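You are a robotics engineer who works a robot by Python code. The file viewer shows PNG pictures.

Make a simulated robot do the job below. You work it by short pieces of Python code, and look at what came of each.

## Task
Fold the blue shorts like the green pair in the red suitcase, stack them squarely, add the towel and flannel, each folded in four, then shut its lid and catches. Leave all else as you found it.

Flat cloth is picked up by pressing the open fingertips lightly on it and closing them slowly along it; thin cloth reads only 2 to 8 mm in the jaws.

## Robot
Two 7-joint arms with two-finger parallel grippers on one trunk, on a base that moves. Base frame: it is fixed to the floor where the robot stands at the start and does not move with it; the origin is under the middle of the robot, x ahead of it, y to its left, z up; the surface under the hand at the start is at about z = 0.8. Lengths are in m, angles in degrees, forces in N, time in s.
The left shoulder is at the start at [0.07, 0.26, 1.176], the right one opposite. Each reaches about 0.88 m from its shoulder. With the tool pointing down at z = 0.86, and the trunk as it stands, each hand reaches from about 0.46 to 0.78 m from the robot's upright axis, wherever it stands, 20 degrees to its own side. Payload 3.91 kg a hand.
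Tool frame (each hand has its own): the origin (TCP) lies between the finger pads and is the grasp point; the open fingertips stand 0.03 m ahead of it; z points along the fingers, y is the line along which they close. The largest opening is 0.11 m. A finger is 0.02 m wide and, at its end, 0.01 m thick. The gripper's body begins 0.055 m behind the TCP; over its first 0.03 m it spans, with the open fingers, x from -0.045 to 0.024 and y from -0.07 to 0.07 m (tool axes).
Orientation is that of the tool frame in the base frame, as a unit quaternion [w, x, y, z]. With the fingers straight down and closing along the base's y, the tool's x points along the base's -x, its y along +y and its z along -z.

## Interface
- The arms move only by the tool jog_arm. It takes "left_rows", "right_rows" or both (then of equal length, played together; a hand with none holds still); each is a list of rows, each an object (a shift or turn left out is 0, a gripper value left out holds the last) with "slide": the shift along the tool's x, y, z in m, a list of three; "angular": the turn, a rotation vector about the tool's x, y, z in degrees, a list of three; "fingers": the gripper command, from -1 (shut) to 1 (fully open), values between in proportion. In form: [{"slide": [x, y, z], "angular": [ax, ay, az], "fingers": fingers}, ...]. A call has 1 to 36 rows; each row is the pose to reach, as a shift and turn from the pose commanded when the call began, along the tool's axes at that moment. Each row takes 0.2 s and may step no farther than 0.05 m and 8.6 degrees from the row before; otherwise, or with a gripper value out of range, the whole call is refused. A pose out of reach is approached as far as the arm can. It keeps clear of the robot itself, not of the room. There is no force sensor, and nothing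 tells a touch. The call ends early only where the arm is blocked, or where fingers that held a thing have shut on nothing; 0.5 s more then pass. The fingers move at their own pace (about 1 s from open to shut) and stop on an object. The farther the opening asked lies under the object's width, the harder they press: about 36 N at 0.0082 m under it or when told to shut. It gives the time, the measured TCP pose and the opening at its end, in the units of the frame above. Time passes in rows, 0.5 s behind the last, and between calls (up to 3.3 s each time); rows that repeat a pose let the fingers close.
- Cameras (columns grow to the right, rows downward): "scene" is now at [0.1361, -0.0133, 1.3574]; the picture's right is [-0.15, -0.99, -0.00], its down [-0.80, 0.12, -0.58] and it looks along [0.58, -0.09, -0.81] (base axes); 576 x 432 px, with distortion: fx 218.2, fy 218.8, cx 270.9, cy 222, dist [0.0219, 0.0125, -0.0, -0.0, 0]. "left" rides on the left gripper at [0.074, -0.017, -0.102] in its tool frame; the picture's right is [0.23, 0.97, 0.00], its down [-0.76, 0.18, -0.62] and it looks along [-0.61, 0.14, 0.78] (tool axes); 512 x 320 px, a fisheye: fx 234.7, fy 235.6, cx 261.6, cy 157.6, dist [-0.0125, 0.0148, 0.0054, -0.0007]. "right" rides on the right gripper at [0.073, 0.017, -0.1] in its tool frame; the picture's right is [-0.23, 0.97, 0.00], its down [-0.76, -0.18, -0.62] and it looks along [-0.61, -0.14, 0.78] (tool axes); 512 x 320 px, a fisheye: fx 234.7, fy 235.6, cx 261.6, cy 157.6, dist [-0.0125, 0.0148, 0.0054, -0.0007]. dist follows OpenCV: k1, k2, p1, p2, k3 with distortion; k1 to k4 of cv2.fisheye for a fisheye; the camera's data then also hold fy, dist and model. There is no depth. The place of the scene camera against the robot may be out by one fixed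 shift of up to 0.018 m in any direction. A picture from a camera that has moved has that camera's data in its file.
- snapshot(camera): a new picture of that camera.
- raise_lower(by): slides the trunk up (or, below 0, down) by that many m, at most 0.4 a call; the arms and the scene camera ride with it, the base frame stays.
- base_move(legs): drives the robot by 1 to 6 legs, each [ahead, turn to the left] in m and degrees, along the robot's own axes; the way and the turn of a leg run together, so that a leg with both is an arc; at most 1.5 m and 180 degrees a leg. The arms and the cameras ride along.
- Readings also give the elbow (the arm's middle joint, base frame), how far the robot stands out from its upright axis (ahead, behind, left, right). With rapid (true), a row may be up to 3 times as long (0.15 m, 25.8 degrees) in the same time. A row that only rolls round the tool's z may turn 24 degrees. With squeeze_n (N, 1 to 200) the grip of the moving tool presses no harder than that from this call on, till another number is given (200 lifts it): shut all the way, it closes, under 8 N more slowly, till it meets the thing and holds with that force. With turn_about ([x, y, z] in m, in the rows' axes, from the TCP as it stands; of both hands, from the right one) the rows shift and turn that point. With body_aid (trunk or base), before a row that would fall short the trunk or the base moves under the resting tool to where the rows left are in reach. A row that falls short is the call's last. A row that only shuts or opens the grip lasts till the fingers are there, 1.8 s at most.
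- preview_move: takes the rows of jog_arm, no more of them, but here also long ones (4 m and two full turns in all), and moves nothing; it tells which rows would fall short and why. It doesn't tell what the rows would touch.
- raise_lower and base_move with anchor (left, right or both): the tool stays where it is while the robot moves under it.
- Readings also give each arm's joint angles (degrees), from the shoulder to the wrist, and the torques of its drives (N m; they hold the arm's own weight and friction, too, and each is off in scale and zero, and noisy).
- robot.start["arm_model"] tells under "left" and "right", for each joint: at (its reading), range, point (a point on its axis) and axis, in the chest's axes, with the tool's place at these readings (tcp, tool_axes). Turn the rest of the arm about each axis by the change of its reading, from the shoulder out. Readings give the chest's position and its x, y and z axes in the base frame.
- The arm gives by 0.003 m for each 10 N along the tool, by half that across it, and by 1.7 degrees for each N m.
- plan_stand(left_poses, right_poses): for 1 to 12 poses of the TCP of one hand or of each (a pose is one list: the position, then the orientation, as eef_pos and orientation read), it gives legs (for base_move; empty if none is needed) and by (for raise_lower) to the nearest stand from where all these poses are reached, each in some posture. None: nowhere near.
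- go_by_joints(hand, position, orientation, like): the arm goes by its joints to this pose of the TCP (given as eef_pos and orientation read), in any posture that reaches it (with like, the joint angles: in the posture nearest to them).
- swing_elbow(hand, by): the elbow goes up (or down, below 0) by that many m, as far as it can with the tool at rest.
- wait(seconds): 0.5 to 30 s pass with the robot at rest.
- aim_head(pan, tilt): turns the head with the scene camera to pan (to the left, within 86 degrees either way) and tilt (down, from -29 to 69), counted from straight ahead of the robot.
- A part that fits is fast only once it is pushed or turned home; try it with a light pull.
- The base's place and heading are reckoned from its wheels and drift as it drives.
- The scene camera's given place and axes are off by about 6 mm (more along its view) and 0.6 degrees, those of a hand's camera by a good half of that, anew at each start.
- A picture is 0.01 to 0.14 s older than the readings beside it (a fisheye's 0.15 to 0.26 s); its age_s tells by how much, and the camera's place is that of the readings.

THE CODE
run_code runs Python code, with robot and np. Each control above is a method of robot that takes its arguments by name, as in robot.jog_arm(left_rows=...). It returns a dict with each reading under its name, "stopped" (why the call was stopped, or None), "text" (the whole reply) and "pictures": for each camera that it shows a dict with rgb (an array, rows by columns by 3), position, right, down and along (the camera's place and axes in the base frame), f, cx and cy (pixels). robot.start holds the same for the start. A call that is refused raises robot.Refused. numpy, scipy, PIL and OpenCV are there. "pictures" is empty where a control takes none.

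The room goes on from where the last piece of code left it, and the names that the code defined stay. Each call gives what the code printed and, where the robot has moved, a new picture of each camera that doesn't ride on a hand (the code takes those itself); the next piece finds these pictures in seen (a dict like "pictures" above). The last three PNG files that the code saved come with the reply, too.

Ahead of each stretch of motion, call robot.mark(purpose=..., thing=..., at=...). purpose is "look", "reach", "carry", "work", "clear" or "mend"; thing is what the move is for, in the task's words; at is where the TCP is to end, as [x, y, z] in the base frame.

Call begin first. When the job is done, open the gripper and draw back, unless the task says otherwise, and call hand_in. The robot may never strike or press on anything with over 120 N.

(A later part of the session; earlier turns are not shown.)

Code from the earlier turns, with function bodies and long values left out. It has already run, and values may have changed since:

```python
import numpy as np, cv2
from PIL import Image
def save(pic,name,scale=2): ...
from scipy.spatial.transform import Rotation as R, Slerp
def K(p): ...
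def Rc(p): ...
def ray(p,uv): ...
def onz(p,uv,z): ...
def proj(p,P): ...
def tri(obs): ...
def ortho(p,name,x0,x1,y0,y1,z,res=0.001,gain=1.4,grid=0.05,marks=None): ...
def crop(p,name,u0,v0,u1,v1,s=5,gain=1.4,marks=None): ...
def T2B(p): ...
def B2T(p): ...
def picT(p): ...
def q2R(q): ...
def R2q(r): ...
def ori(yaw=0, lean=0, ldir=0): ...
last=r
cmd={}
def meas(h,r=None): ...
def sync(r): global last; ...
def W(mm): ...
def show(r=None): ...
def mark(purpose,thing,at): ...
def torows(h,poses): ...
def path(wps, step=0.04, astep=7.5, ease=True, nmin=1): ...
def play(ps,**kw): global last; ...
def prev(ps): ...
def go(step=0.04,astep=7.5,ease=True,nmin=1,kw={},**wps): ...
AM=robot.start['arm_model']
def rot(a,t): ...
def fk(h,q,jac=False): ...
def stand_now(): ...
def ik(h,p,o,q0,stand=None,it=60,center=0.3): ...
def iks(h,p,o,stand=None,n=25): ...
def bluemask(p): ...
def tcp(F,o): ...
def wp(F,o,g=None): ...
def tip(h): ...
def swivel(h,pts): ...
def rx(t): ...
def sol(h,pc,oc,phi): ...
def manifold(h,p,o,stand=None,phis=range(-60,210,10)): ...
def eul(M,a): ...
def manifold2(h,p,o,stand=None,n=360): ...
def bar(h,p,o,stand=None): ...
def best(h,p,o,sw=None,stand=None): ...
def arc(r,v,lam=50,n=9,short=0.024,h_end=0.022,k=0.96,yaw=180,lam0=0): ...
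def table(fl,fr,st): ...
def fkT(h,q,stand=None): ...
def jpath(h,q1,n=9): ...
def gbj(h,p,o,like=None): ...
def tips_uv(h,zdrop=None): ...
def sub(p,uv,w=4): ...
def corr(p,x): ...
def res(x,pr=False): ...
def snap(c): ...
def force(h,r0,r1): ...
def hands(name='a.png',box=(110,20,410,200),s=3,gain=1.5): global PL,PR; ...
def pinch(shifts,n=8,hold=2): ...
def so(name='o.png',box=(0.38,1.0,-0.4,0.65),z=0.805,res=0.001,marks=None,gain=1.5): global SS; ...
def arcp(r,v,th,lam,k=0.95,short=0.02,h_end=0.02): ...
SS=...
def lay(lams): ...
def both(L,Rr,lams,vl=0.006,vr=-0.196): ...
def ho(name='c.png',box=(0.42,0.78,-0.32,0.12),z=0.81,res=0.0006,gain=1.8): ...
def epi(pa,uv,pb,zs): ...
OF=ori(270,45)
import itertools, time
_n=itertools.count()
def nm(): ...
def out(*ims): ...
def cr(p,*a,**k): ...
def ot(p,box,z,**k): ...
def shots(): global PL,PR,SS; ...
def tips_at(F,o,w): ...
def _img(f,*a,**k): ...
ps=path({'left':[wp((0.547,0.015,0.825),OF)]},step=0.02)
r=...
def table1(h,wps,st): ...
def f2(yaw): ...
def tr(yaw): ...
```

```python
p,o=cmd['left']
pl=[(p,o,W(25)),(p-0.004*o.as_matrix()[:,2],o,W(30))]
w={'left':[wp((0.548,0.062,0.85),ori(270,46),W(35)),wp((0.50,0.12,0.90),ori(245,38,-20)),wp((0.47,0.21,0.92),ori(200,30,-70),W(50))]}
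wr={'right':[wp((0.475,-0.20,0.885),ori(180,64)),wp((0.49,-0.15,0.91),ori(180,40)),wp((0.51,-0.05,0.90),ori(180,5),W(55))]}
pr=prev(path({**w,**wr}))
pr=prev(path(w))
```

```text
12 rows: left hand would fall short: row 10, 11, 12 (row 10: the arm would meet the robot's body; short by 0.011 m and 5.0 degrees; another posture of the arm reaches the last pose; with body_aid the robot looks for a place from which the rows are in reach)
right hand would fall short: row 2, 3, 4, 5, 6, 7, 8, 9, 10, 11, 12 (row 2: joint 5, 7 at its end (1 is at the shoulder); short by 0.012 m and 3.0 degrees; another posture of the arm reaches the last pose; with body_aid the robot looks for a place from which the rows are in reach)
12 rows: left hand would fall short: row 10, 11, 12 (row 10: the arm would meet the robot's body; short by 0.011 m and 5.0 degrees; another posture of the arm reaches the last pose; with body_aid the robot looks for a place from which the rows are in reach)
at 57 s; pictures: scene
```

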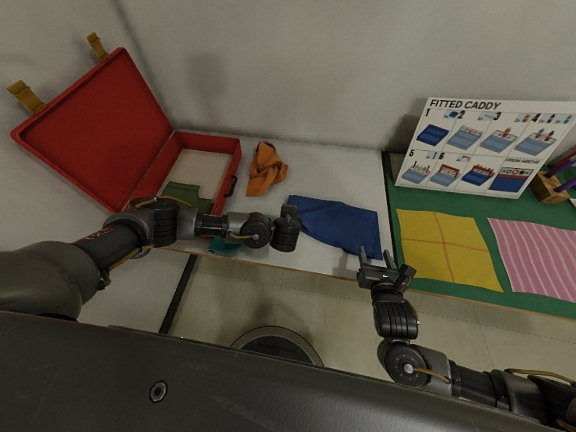

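```python
cands=[[wp((0.548,0.062,0.85),ori(270,46),W(35)),wp((0.525,0.12,0.90),ori(255,42,-30)),wp((0.51,0.20,0.92),ori(215,40,-70),W(50))],
[wp((0.548,0.062,0.85),ori(270,46),W(35)),wp((0.535,0.12,0.90),ori(265,42,-20)),wp((0.53,0.20,0.92),ori(240,40,-50),W(50))],
[wp((0.548,0.062,0.85),ori(270,46),W(35)),wp((0.535,0.12,0.90),ori(270,45,0)),wp((0.53,0.20,0.92),ori(270,45,0),W(50))]]
for c in cands:
    pr=prev(path({'left':c}))
    if 'every row' in pr['text']: break
p,o=cmd['left']; ps=path({'left':c}); ps['left']=[(p,o,W(30))]*2+[(a,b,max(g,W(30))) for a,b,g in ps['left']]
mark('clear','blue shorts',c[-1][0])
r=play(ps); show()
mark('reach','blue shorts',(0.612,0.045,0.84))
r=robot.raise_lower(by=0.05); sync(r)
r=robot.base_move(legs=[[0.105,0]]); sync(r); show()
shots(); out(ot(SS,(0.42,0.75,-0.32,0.15),0.812,res=0.0006),ot(PL,(0.42,0.75,-0.32,0.15),0.812,res=0.0006))
w=wp((0.612,0.03,0.89),ori(180)); b=best('right',w[0],w[1],sw=110); print(b); jpath('right',b[2])
```

```text
11 rows: every row is in reach
left p [0.503  0.2182 0.9438] err [-0.5  0.   0.8] z [ 0.22 -0.61 -0.76] y [ 0.5  -0.6   0.62] w 0.049 q [39.6, 42.2, -41.7, 107.5, -70.1, -14.1, -15.5] elb [0.28 0.53 1.09]
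right p [ 0.4344 -0.2074  0.8771] err [-0.4 -0.4  0.8] z [ 0.94  0.   -0.34] y [-0. -1. -0.] w 0.06 q [13.5, 38.7, -86.0, 117.4, 78.8, -34.6, -166.0] elb [ 0.15 -0.44  0.99]
base [0.004 0.029] -0.1 chest z 1.2988 t 60.8 stopped None
left p [0.6051 0.2175 0.9943] err [0. 0. 0.] z [ 0.22 -0.61 -0.76] y [ 0.5  -0.6   0.62] w 0.049 q [39.6, 42.2, -41.9, 107.6, -69.9, -14.1, -15.3] elb [0.38 0.53 1.14]
right p [ 0.537  -0.2081  0.9278] err [0. 0. 0.] z [ 0.94  0.   -0.34] y [-0. -1. -0.] w 0.06 q [13.7, 38.7, -86.2, 117.4, 79.0, -34.7, -166.0] elb [ 0.25 -0.44  1.04]
base [0.112 0.035] -0.1 chest z 1.3491 t 63.9 stopped None
(np.float64(118.22465203550277), np.float64(16.956683195099174), array([  80.99241902,   -3.71670422, -111.9543009 ,   72.88281359,
        -67.0433168 ,   -2.5       ,  -12.25565814]), array([ 0.54323225, -0.17447944,  1.27908412]))
0.0 [ 0.54 -0.21  0.93] [ 0.94 -0.   -0.34] wrist [ 0.36 -0.21  0.99] elbow [ 0.25 -0.44  1.04]
0.12 [ 0.57 -0.09  0.94] [ 0.92  0.3  -0.25] wrist [ 0.4  -0.15  0.99] elbow [ 0.3  -0.41  1.04]
0.25 [0.58 0.01 0.95] [ 0.79  0.58 -0.22] wrist [ 0.43 -0.1   0.99] elbow [ 0.35 -0.38  1.05]
0.38 [0.57 0.09 0.94] [ 0.58  0.77 -0.26] wrist [ 0.46 -0.05  0.99] elbow [ 0.4  -0.35  1.07]
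0.5 [0.55 0.14 0.93] [ 0.34  0.86 -0.39] wrist [ 0.49 -0.02  1.  ] elbow [ 0.44 -0.31  1.09]
0.62 [0.54 0.16 0.9 ] [ 0.14  0.8  -0.58] wrist [0.51 0.01 1.01] elbow [ 0.48 -0.28  1.13]
0.75 [0.55 0.14 0.88] [ 0.01  0.62 -0.78] wrist [0.55 0.02 1.03] elbow [ 0.51 -0.24  1.18]
0.88 [0.57 0.09 0.88] [-0.03  0.34 -0.94] wrist [0.58 0.03 1.06] elbow [ 0.53 -0.21  1.23]
1.0 [0.61 0.03 0.92] [ 0. -0. -1.] wrist [0.61 0.03 1.11] elbow [ 0.54 -0.17  1.28]
at 64 s; pictures: scene, p003.png
```

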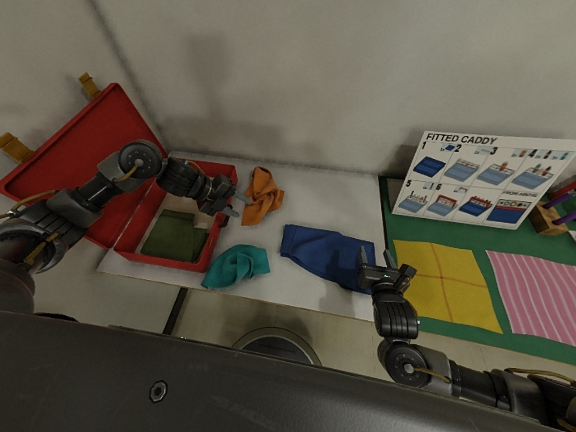

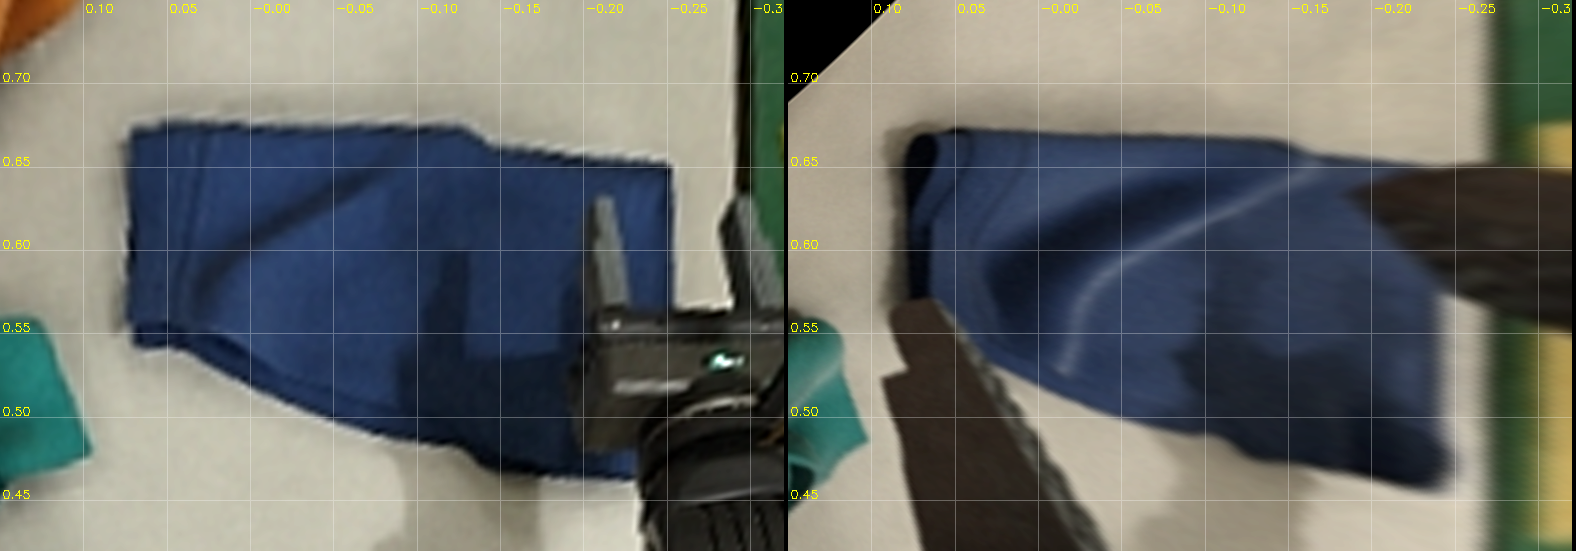

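```python
end=[wp((0.612,0.035,0.86),ori(180),W(50))]
cands=[[wp((0.62,-0.19,0.93),ori(180,62)),wp((0.64,-0.12,0.92),ori(180,35)),wp((0.62,-0.02,0.89),ori(180,8))],
[wp((0.60,-0.17,0.93),ori(165,60,20)),wp((0.62,-0.10,0.92),ori(160,35,40)),wp((0.615,-0.02,0.89),ori(175,10,60))],
[wp((0.60,-0.15,0.93),ori(180,62,25)),wp((0.62,-0.08,0.92),ori(180,40,55)),wp((0.615,0.0,0.89),ori(180,15,80))]]
for c in cands: pr=prev(path({'right':c+end}))
```

```text
12 rows: right hand would fall short: row 12 (row 12: the arm would meet the robot's body; short by 0.018 m and 2.0 degrees; another posture of the arm reaches the last pose; with body_aid the robot looks for a place from which the rows are in reach)
16 rows: every row is in reach
15 rows: every row is in reach
at 64 s; pictures: scene
```

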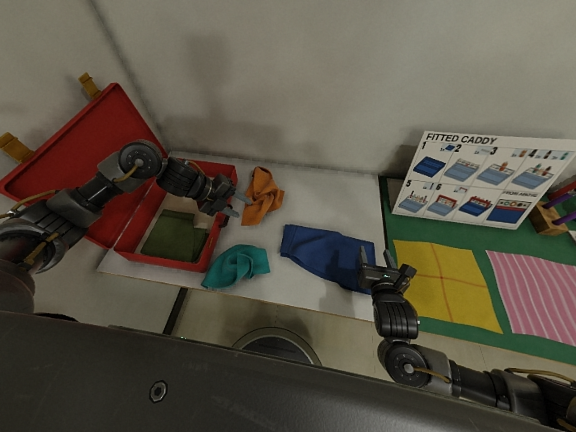

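```python
pick=None
for c in cands[1:]:
    pr=prev(path({'right':c+end+f2(180)}))
    if 'every row' in pr['text'] and pick is None: pick=c
if pick is not None:
    mark('reach','blue shorts',(0.612,0.045,0.84))
    r=go(right=pick+[wp((0.612,0.04,0.855),ori(180),W(50))]); show(); shots()
    out(cr(PR,100,0,420,200,s=4,gain=2)); out(ot(SS,(0.42,0.75,-0.32,0.15),0.812,res=0.0006),ot(PR,(0.5,0.72,-0.1,0.12),0.812,res=0.0004,gain=2))
```

```text
30 rows: every row is in reach
30 rows: every row is in reach
left p [0.606  0.2172 0.9939] err [ 1.  -0.3 -0.4] z [ 0.22 -0.61 -0.76] y [ 0.5  -0.6   0.62] w 0.049 q [39.7, 42.3, -41.8, 107.7, -70.0, -14.1, -15.2] elb [0.38 0.53 1.14]
right p [0.6122 0.0399 0.8848] err [ 0.2 -0.1 -0.2] z [-0. -0. -1.] y [ 0. -1.  0.] w 0.0502 q [71.2, -4.8, -100.6, 62.7, -73.6, -12.5, -22.6] elb [ 0.53 -0.17  1.22]
base [0.112 0.035] -0.1 chest z 1.3482 t 67.6 stopped None
at 68 s; pictures: scene, p004.png, p005.png
```

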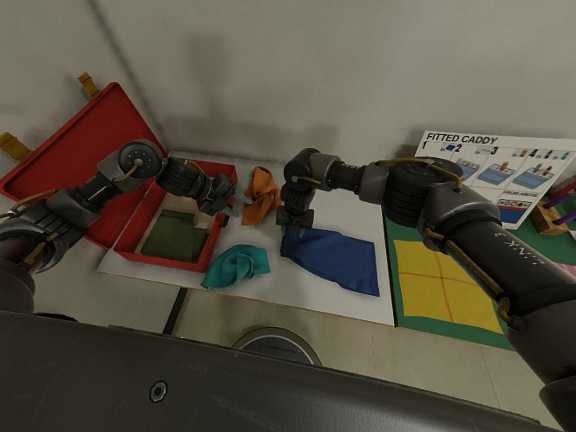

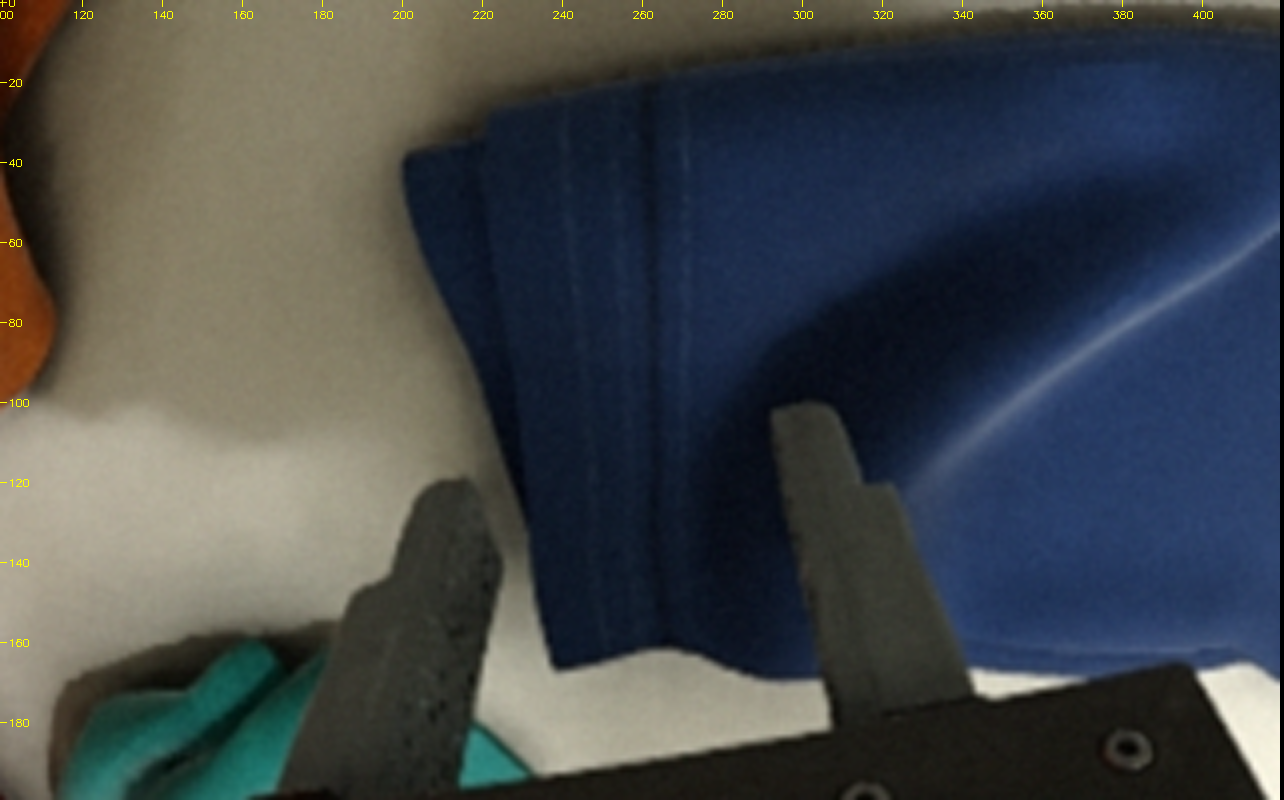

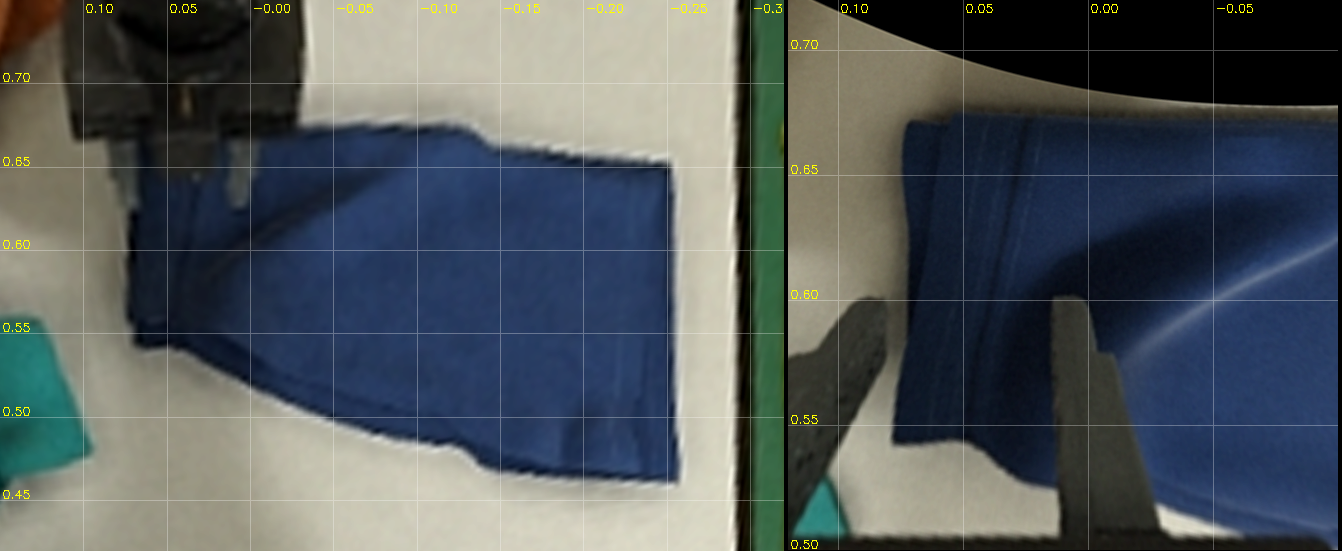

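```python
O2=ori(180,5,-90)
r0=last
r=go(right=[wp((0.61,0.049,0.825),O2,W(56)),wp((0.61,0.049,0.8018),O2)],step=0.015); show(); print(force('right',r0,r),tip('right'))
P1=snap('right')
r=pinch({'right':(0,-0.022,0.0015)}); show(); shots()
out(cr(P1,140,0,400,200,s=3,gain=2),cr(PR,140,0,400,200,s=3,gain=2)); out(cr(PL,150,0,400,200,s=4,gain=2))
```

```text
left p [0.6053 0.2174 0.9941] err [ 0.2 -0.  -0.2] z [ 0.22 -0.61 -0.76] y [ 0.5  -0.6   0.62] w 0.049 q [39.7, 42.3, -41.8, 107.7, -70.0, -14.1, -15.2] elb [0.38 0.53 1.14]
right p [0.6106 0.0518 0.8331] err [0.6 0.2 1.4] z [-0.   -0.09 -1.  ] y [ 0.   -1.    0.09] w 0.0559 q [66.5, -14.1, -107.2, 44.0, -70.5, -10.4, -29.6] elb [ 0.5  -0.11  1.2 ]
base [0.112 0.035] -0.1 chest z 1.3483 t 69.0 stopped None
[-0.1 -2.1  8.8] [0.61054926 0.04919245 0.80321585]
left p [0.6058 0.2178 0.9938] err [ 0.7  0.4 -0.5] z [ 0.22 -0.61 -0.76] y [ 0.5  -0.6   0.62] w 0.049 q [39.7, 42.3, -41.8, 107.7, -70.0, -14.1, -15.2] elb [0.38 0.53 1.14]
right p [0.6105 0.0308 0.8341] err [0.5 1.2 0.9] z [ 0.   -0.09 -1.  ] y [ 0.   -1.    0.09] w 0.011 q [67.0, -9.7, -106.2, 50.9, -70.9, -12.8, -27.6] elb [ 0.51 -0.13  1.2 ]
base [0.112 0.035] -0.1 chest z 1.3482 t 71.1 stopped None
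at 71 s; pictures: scene, p006.png, p007.png
```

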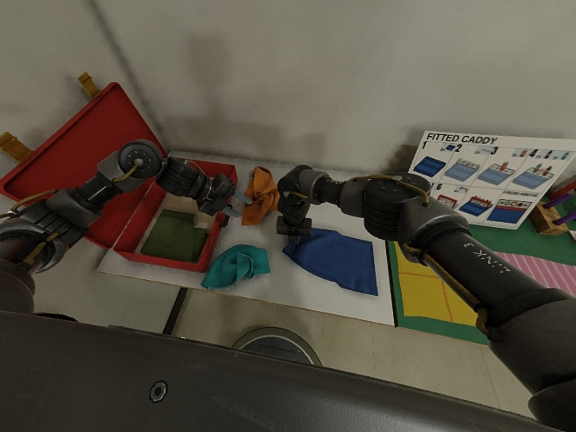

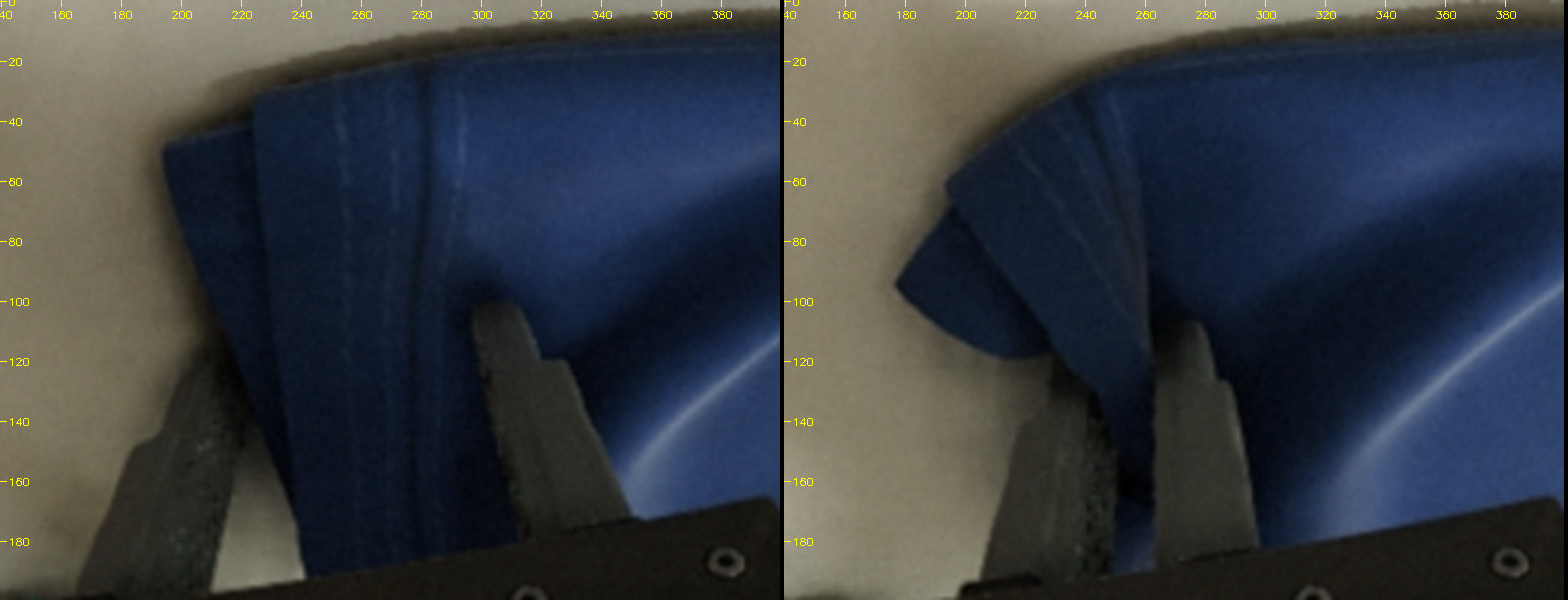

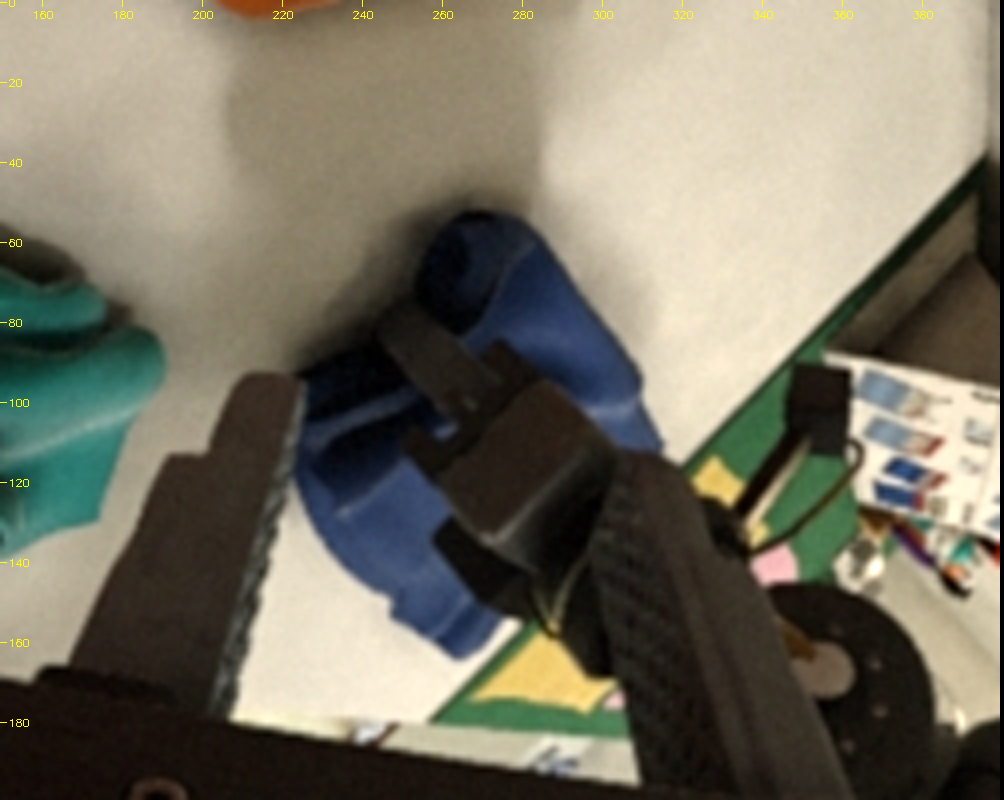

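```python
mark('work','blue shorts',(0.61,-0.29,0.85))
r=go(right=[wp((0.61,0.008,0.85),ori(180,0,90)),wp((0.61,-0.045,0.905),ori(180,10,90)),wp((0.61,-0.118,0.952),ori(180,22,90))],step=0.03); show(); shots()
out(cr(PL,150,0,400,200,s=3,gain=2),cr(PR,140,0,400,200,s=3,gain=2)); out(cr(SS,270,190,400,310,s=6,gain=2),ot(SS,(0.42,0.75,-0.32,0.15),0.808,res=0.0006))
```

```text
left p [0.6063 0.2177 0.9936] err [ 1.2  0.2 -0.7] z [ 0.22 -0.61 -0.76] y [ 0.5  -0.6   0.62] w 0.049 q [39.6, 42.2, -41.8, 107.6, -70.0, -14.1, -15.3] elb [0.38 0.53 1.14]
right p [ 0.611  -0.1287  0.9795] err [ 1.   0.6 -0.3] z [-0.    0.37 -0.93] y [-0.   -0.93 -0.37] w 0.011 q [74.9, 35.9, -90.8, 99.6, -63.2, -3.0, -29.9] elb [ 0.49 -0.42  1.26]
base [0.112 0.035] -0.1 chest z 1.349 t 73.4 stopped None
at 74 s; pictures: scene, p008.png, p009.png
```

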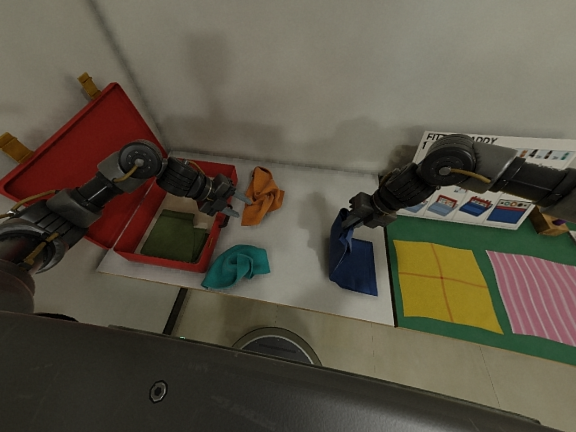

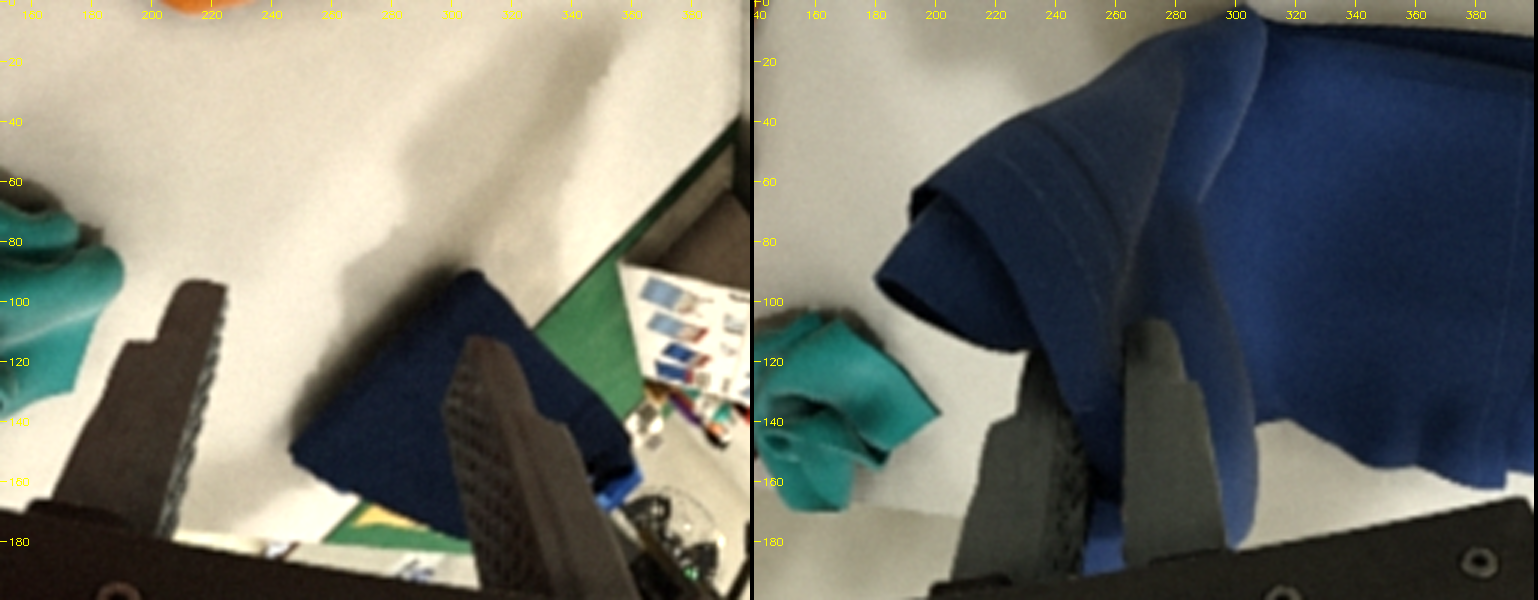

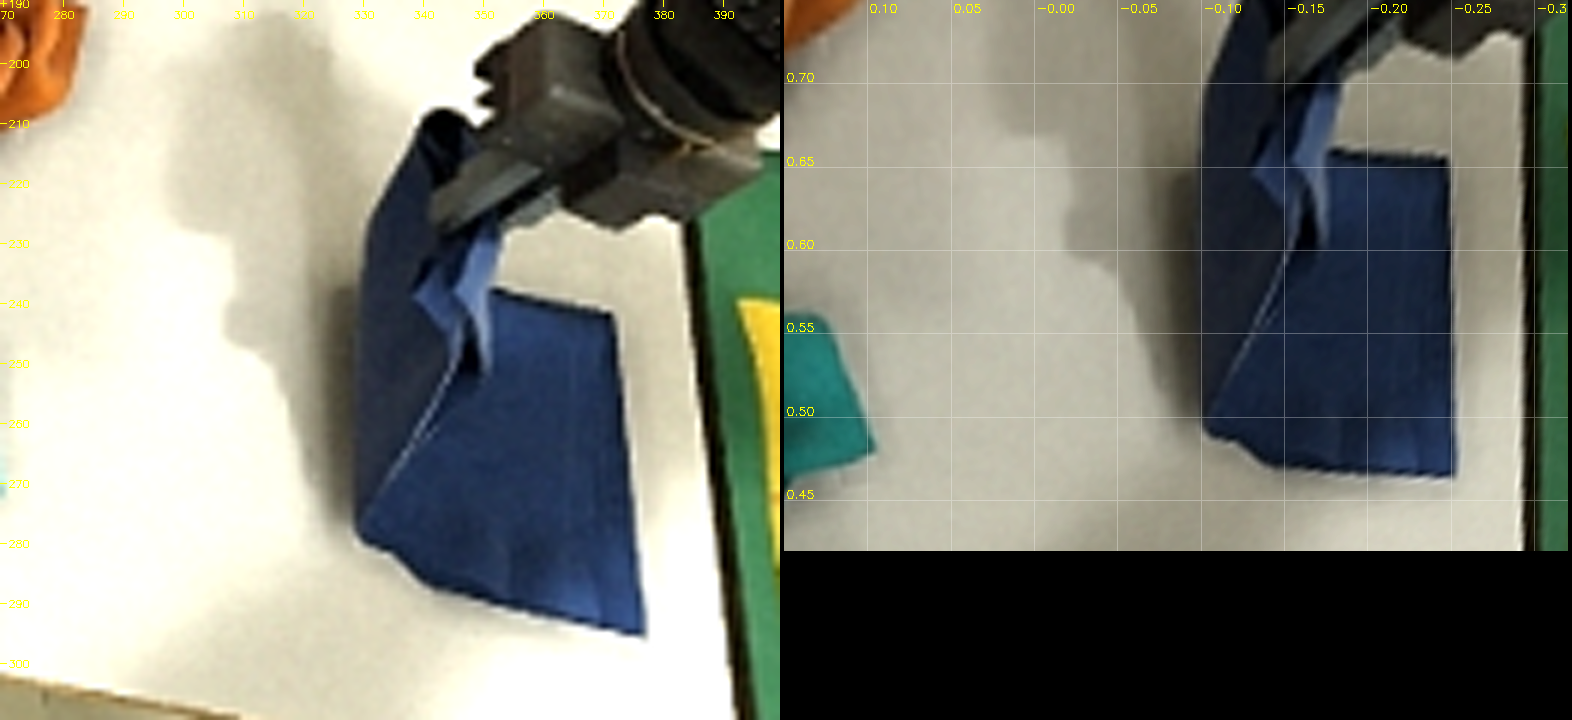

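```python
r=go(right=[wp((0.61,-0.17,0.92),ori(180,34,90)),wp((0.61,-0.222,0.877),ori(180,46,90)),wp((0.61,-0.258,0.84),ori(180,53,90))],step=0.025); show(); shots()
out(cr(PR,40,0,400,200,s=3,gain=2),cr(SS,300,200,420,310,s=6,gain=2)); out(ot(SS,(0.42,0.75,-0.4,0.0),0.818,res=0.0006),ot(PR,(0.42,0.75,-0.4,0.0),0.818,res=0.0006,gain=2))
```

```text
left p [0.6063 0.2173 0.9937] err [ 1.2 -0.2 -0.6] z [ 0.22 -0.61 -0.76] y [ 0.5  -0.6   0.62] w 0.049 q [39.6, 42.2, -41.8, 107.7, -70.0, -14.2, -15.3] elb [0.38 0.53 1.14]
right p [ 0.6103 -0.2819  0.8573] err [ 0.3  0.  -0.8] z [ 0.   0.8 -0.6] y [-0.  -0.6 -0.8] w 0.011 q [54.7, 46.5, -91.6, 62.1, -39.5, 42.8, -71.6] elb [ 0.41 -0.48  1.18]
base [0.112 0.035] -0.1 chest z 1.349 t 75.7 stopped None
at 76 s; pictures: scene, p010.png, p011.png
```

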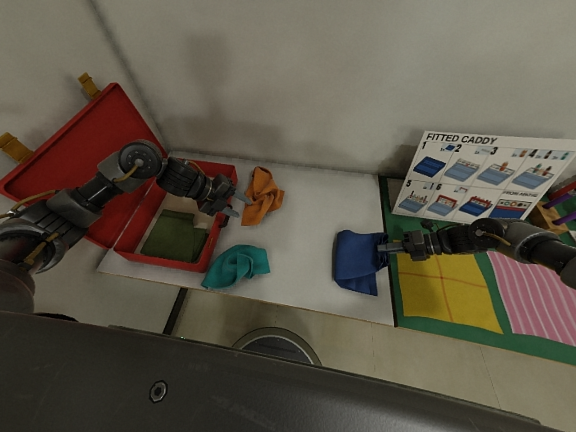

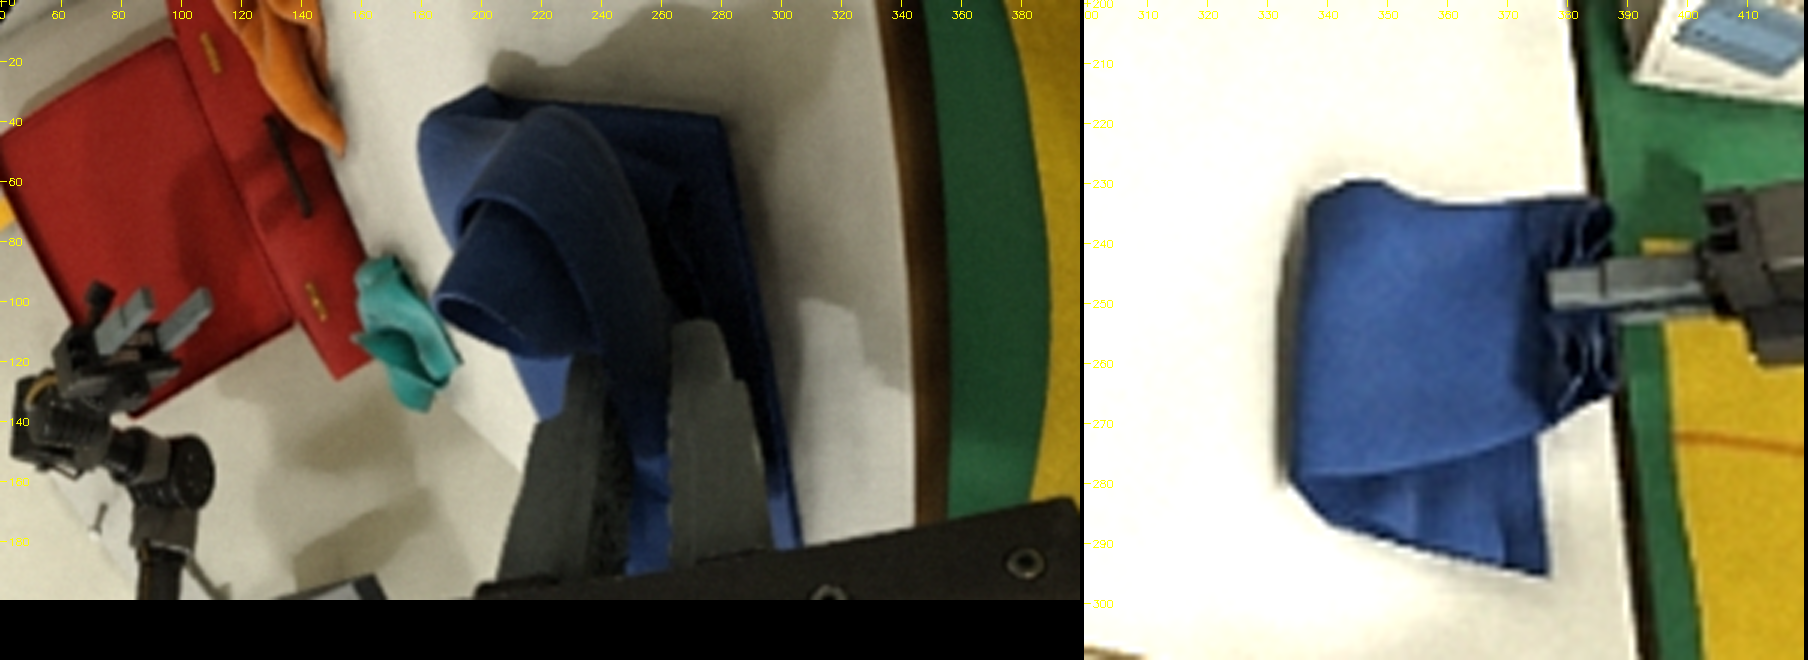

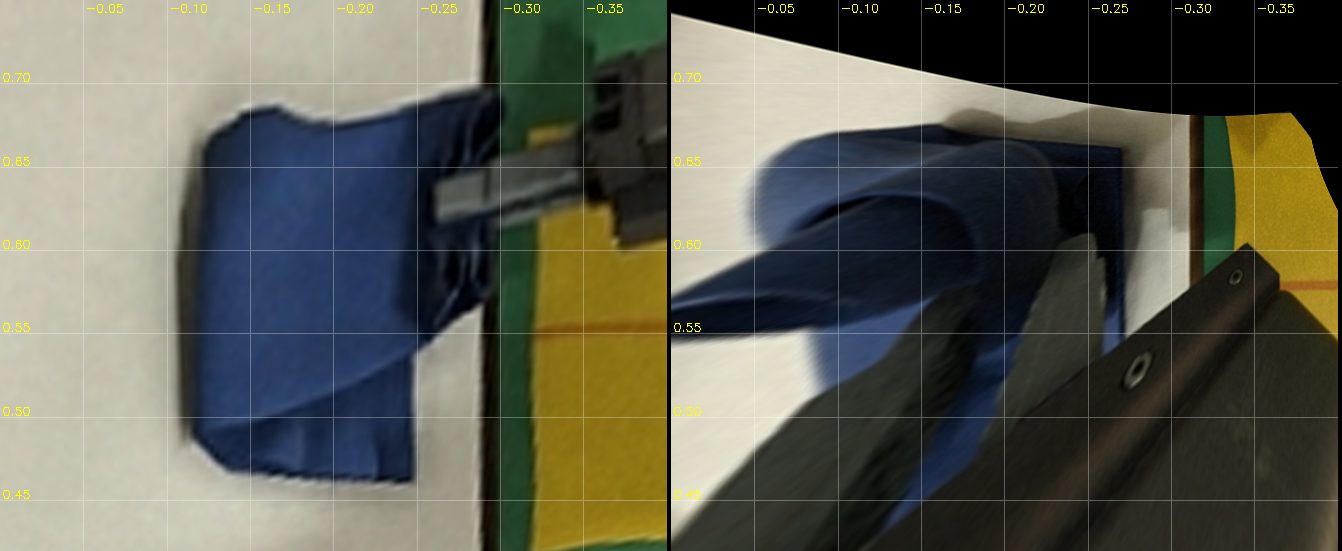

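```python
seq=[(-0.268,0.836,54,-1),(-0.277,0.834,55,-1),(-0.287,0.834,55,W(38)),(-0.305,0.838,55,W(38)),(-0.33,0.85,54,W(38)),(-0.355,0.872,50,W(40)),(-0.372,0.90,44,W(45)),(-0.38,0.925,38,W(50)),(-0.383,0.935,35,W(50))]
pr_=[wp((0.61,v,z),ori(180,l,90),g) for v,z,l,g in seq]
OT=ori(180,40,-90)
pl=path({'left':[wp((0.60,0.08,0.935),ori(195,40,-82),W(65)),wp((0.587,-0.06,0.89),OT,W(70))]},nmin=9)['left']
n=max(len(pl),len(pr_)); ps={'left':[pl[0]]*0+pl+[pl[-1]]*(n-len(pl)),'right':pr_+[pr_[-1]]*(n-len(pr_))}
pr=prev(ps)
if 'every row' in pr['text']:
    mark('clear','blue shorts',pr_[-1][0])
    r=play(ps); show(); shots()
    out(cr(PL,140,0,440,200,s=3,gain=2),cr(PR,100,0,400,200,s=3,gain=2)); out(ot(SS,(0.42,0.75,-0.4,0.0),0.818,res=0.0007),ot(PL,(0.42,0.75,-0.4,0.0),0.818,res=0.0007,gain=2),ot(PR,(0.42,0.75,-0.4,0.0),0.818,res=0.0007,gain=2))
```

```text
9 rows: every row is in reach
left p [ 0.5885 -0.0408  0.9127] err [ 1.5 -0.1 -0.3] z [ 0.   -0.64 -0.77] y [-0.   -0.77  0.64] w 0.0699 q [46.0, 9.0, -61.6, 79.3, -61.8, -20.6, -48.9] elb [0.46 0.33 1.1 ]
right p [ 0.6109 -0.3999  0.9588] err [ 0.9  0.3 -0.8] z [ 0.    0.58 -0.82] y [-0.   -0.82 -0.58] w 0.0502 q [75.6, 59.5, -101.4, 73.6, -54.9, 33.3, -72.0] elb [ 0.39 -0.54  1.29]
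base [0.112 0.035] -0.1 chest z 1.349 t 78.9 stopped None
at 79 s; pictures: scene, p012.png, p013.png
```

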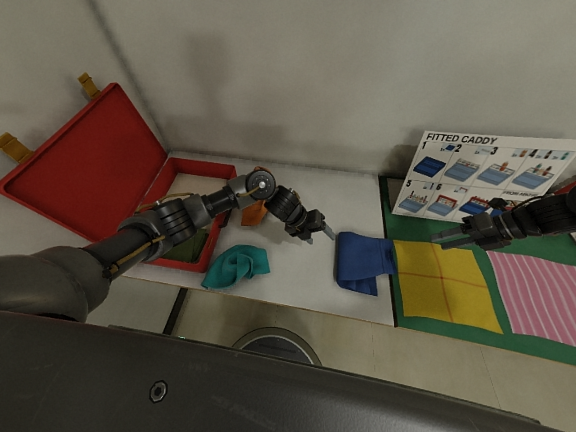

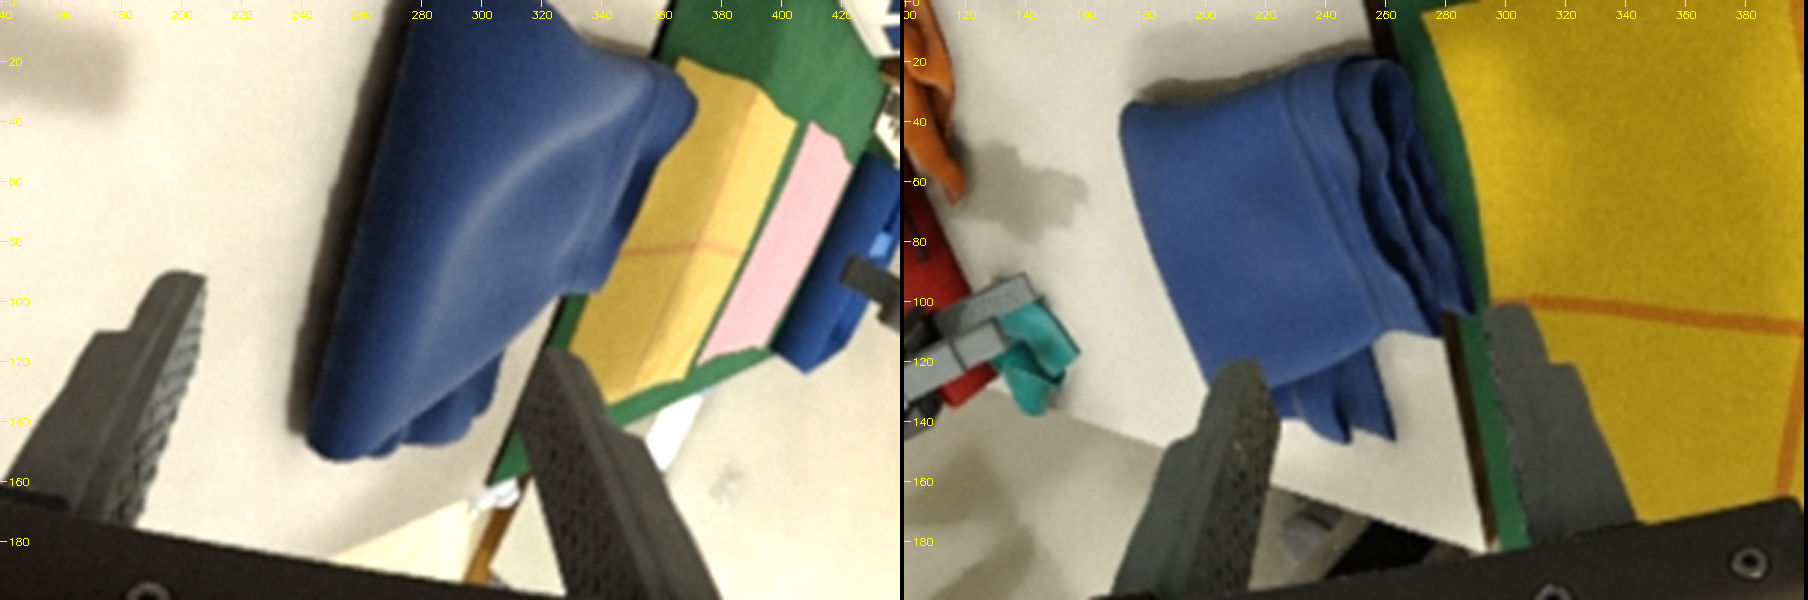

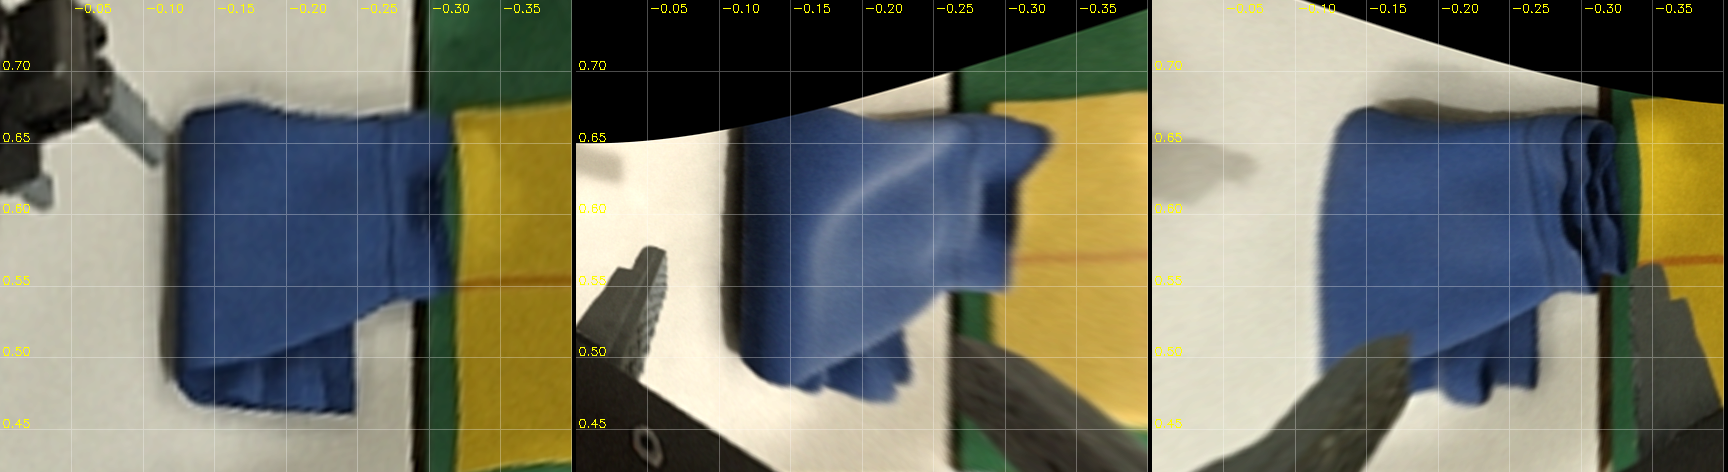

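```python
def emu(h,poses,q0=None,stand=None,k=0.0,pw=7):
    st=stand or stand_now(); Rz=R.from_euler('z',st[3],degrees=True); rg=np.array(AM[h]['range']); mid=rg.mean(1); half=(rg[:,1]-rg[:,0])/2
    q=np.array(q0 if q0 is not None else last[h+'_joint angles'],float); outp=[]
    for p,o,*_ in poses:
        pc=Rz.inv().apply(np.array(p)-np.array(st[:3])); oc=(Rz.inv()*o).as_matrix()
        for it in range(6):
            P,O,pts,J=fk(h,q,True); e=np.r_[pc-P,R.from_matrix(oc@O.T).as_rotvec()*0.3]; J[3:]*=0.3
            dq=J.T@np.linalg.solve(J@J.T+1e-5*np.eye(6),e)
            x=(q-mid)/half; g=np.sign(x)*np.maximum(0,np.abs(x)-0.75)/0.25
            if it<3: dq+=(np.eye(7)-np.linalg.pinv(J)@J)@(-k*g)
            q=np.clip(q+np.degrees(dq),rg[:,0],rg[:,1])
        P,O,pts=fkT(h,q,st); outp.append((q.copy(),pts,np.linalg.norm(P-p)))
    return outp
for k in (0,0.05,0.15):
    print(k,emu('left',ps['left'],q0=[39.6,42.2,-41.8,107.7,-70,-14.2,-15.3],k=k)[-1][0].round(1))
print(last['left_joint angles'])
print('skirting',onz(SS,[(183,292),(176,310)],0.03),'table corner',onz(SS,[(97,270)],0.8))
S6=SS
out(cr(SS,0,60,260,290,s=5,gain=1.8))
```

```text
0 [ 45.3   8.9 -60.6  79.5 -62.5 -21.2 -49.1]
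0.05 [ 47.1   9.8 -64.2  80.1 -60.2 -19.3 -47.2]
0.15 [ 48.5  10.3 -66.9  80.5 -58.4 -17.9 -45.8]
[46.0, 9.0, -61.6, 79.3, -61.8, -20.6, -48.9]
skirting [[0.50672789 0.70218288 0.03      ]
 [0.39269967 0.70193887 0.03      ]] table corner [[0.39053311 0.67587033 0.8       ]]
at 79 s; pictures: p014.png
```

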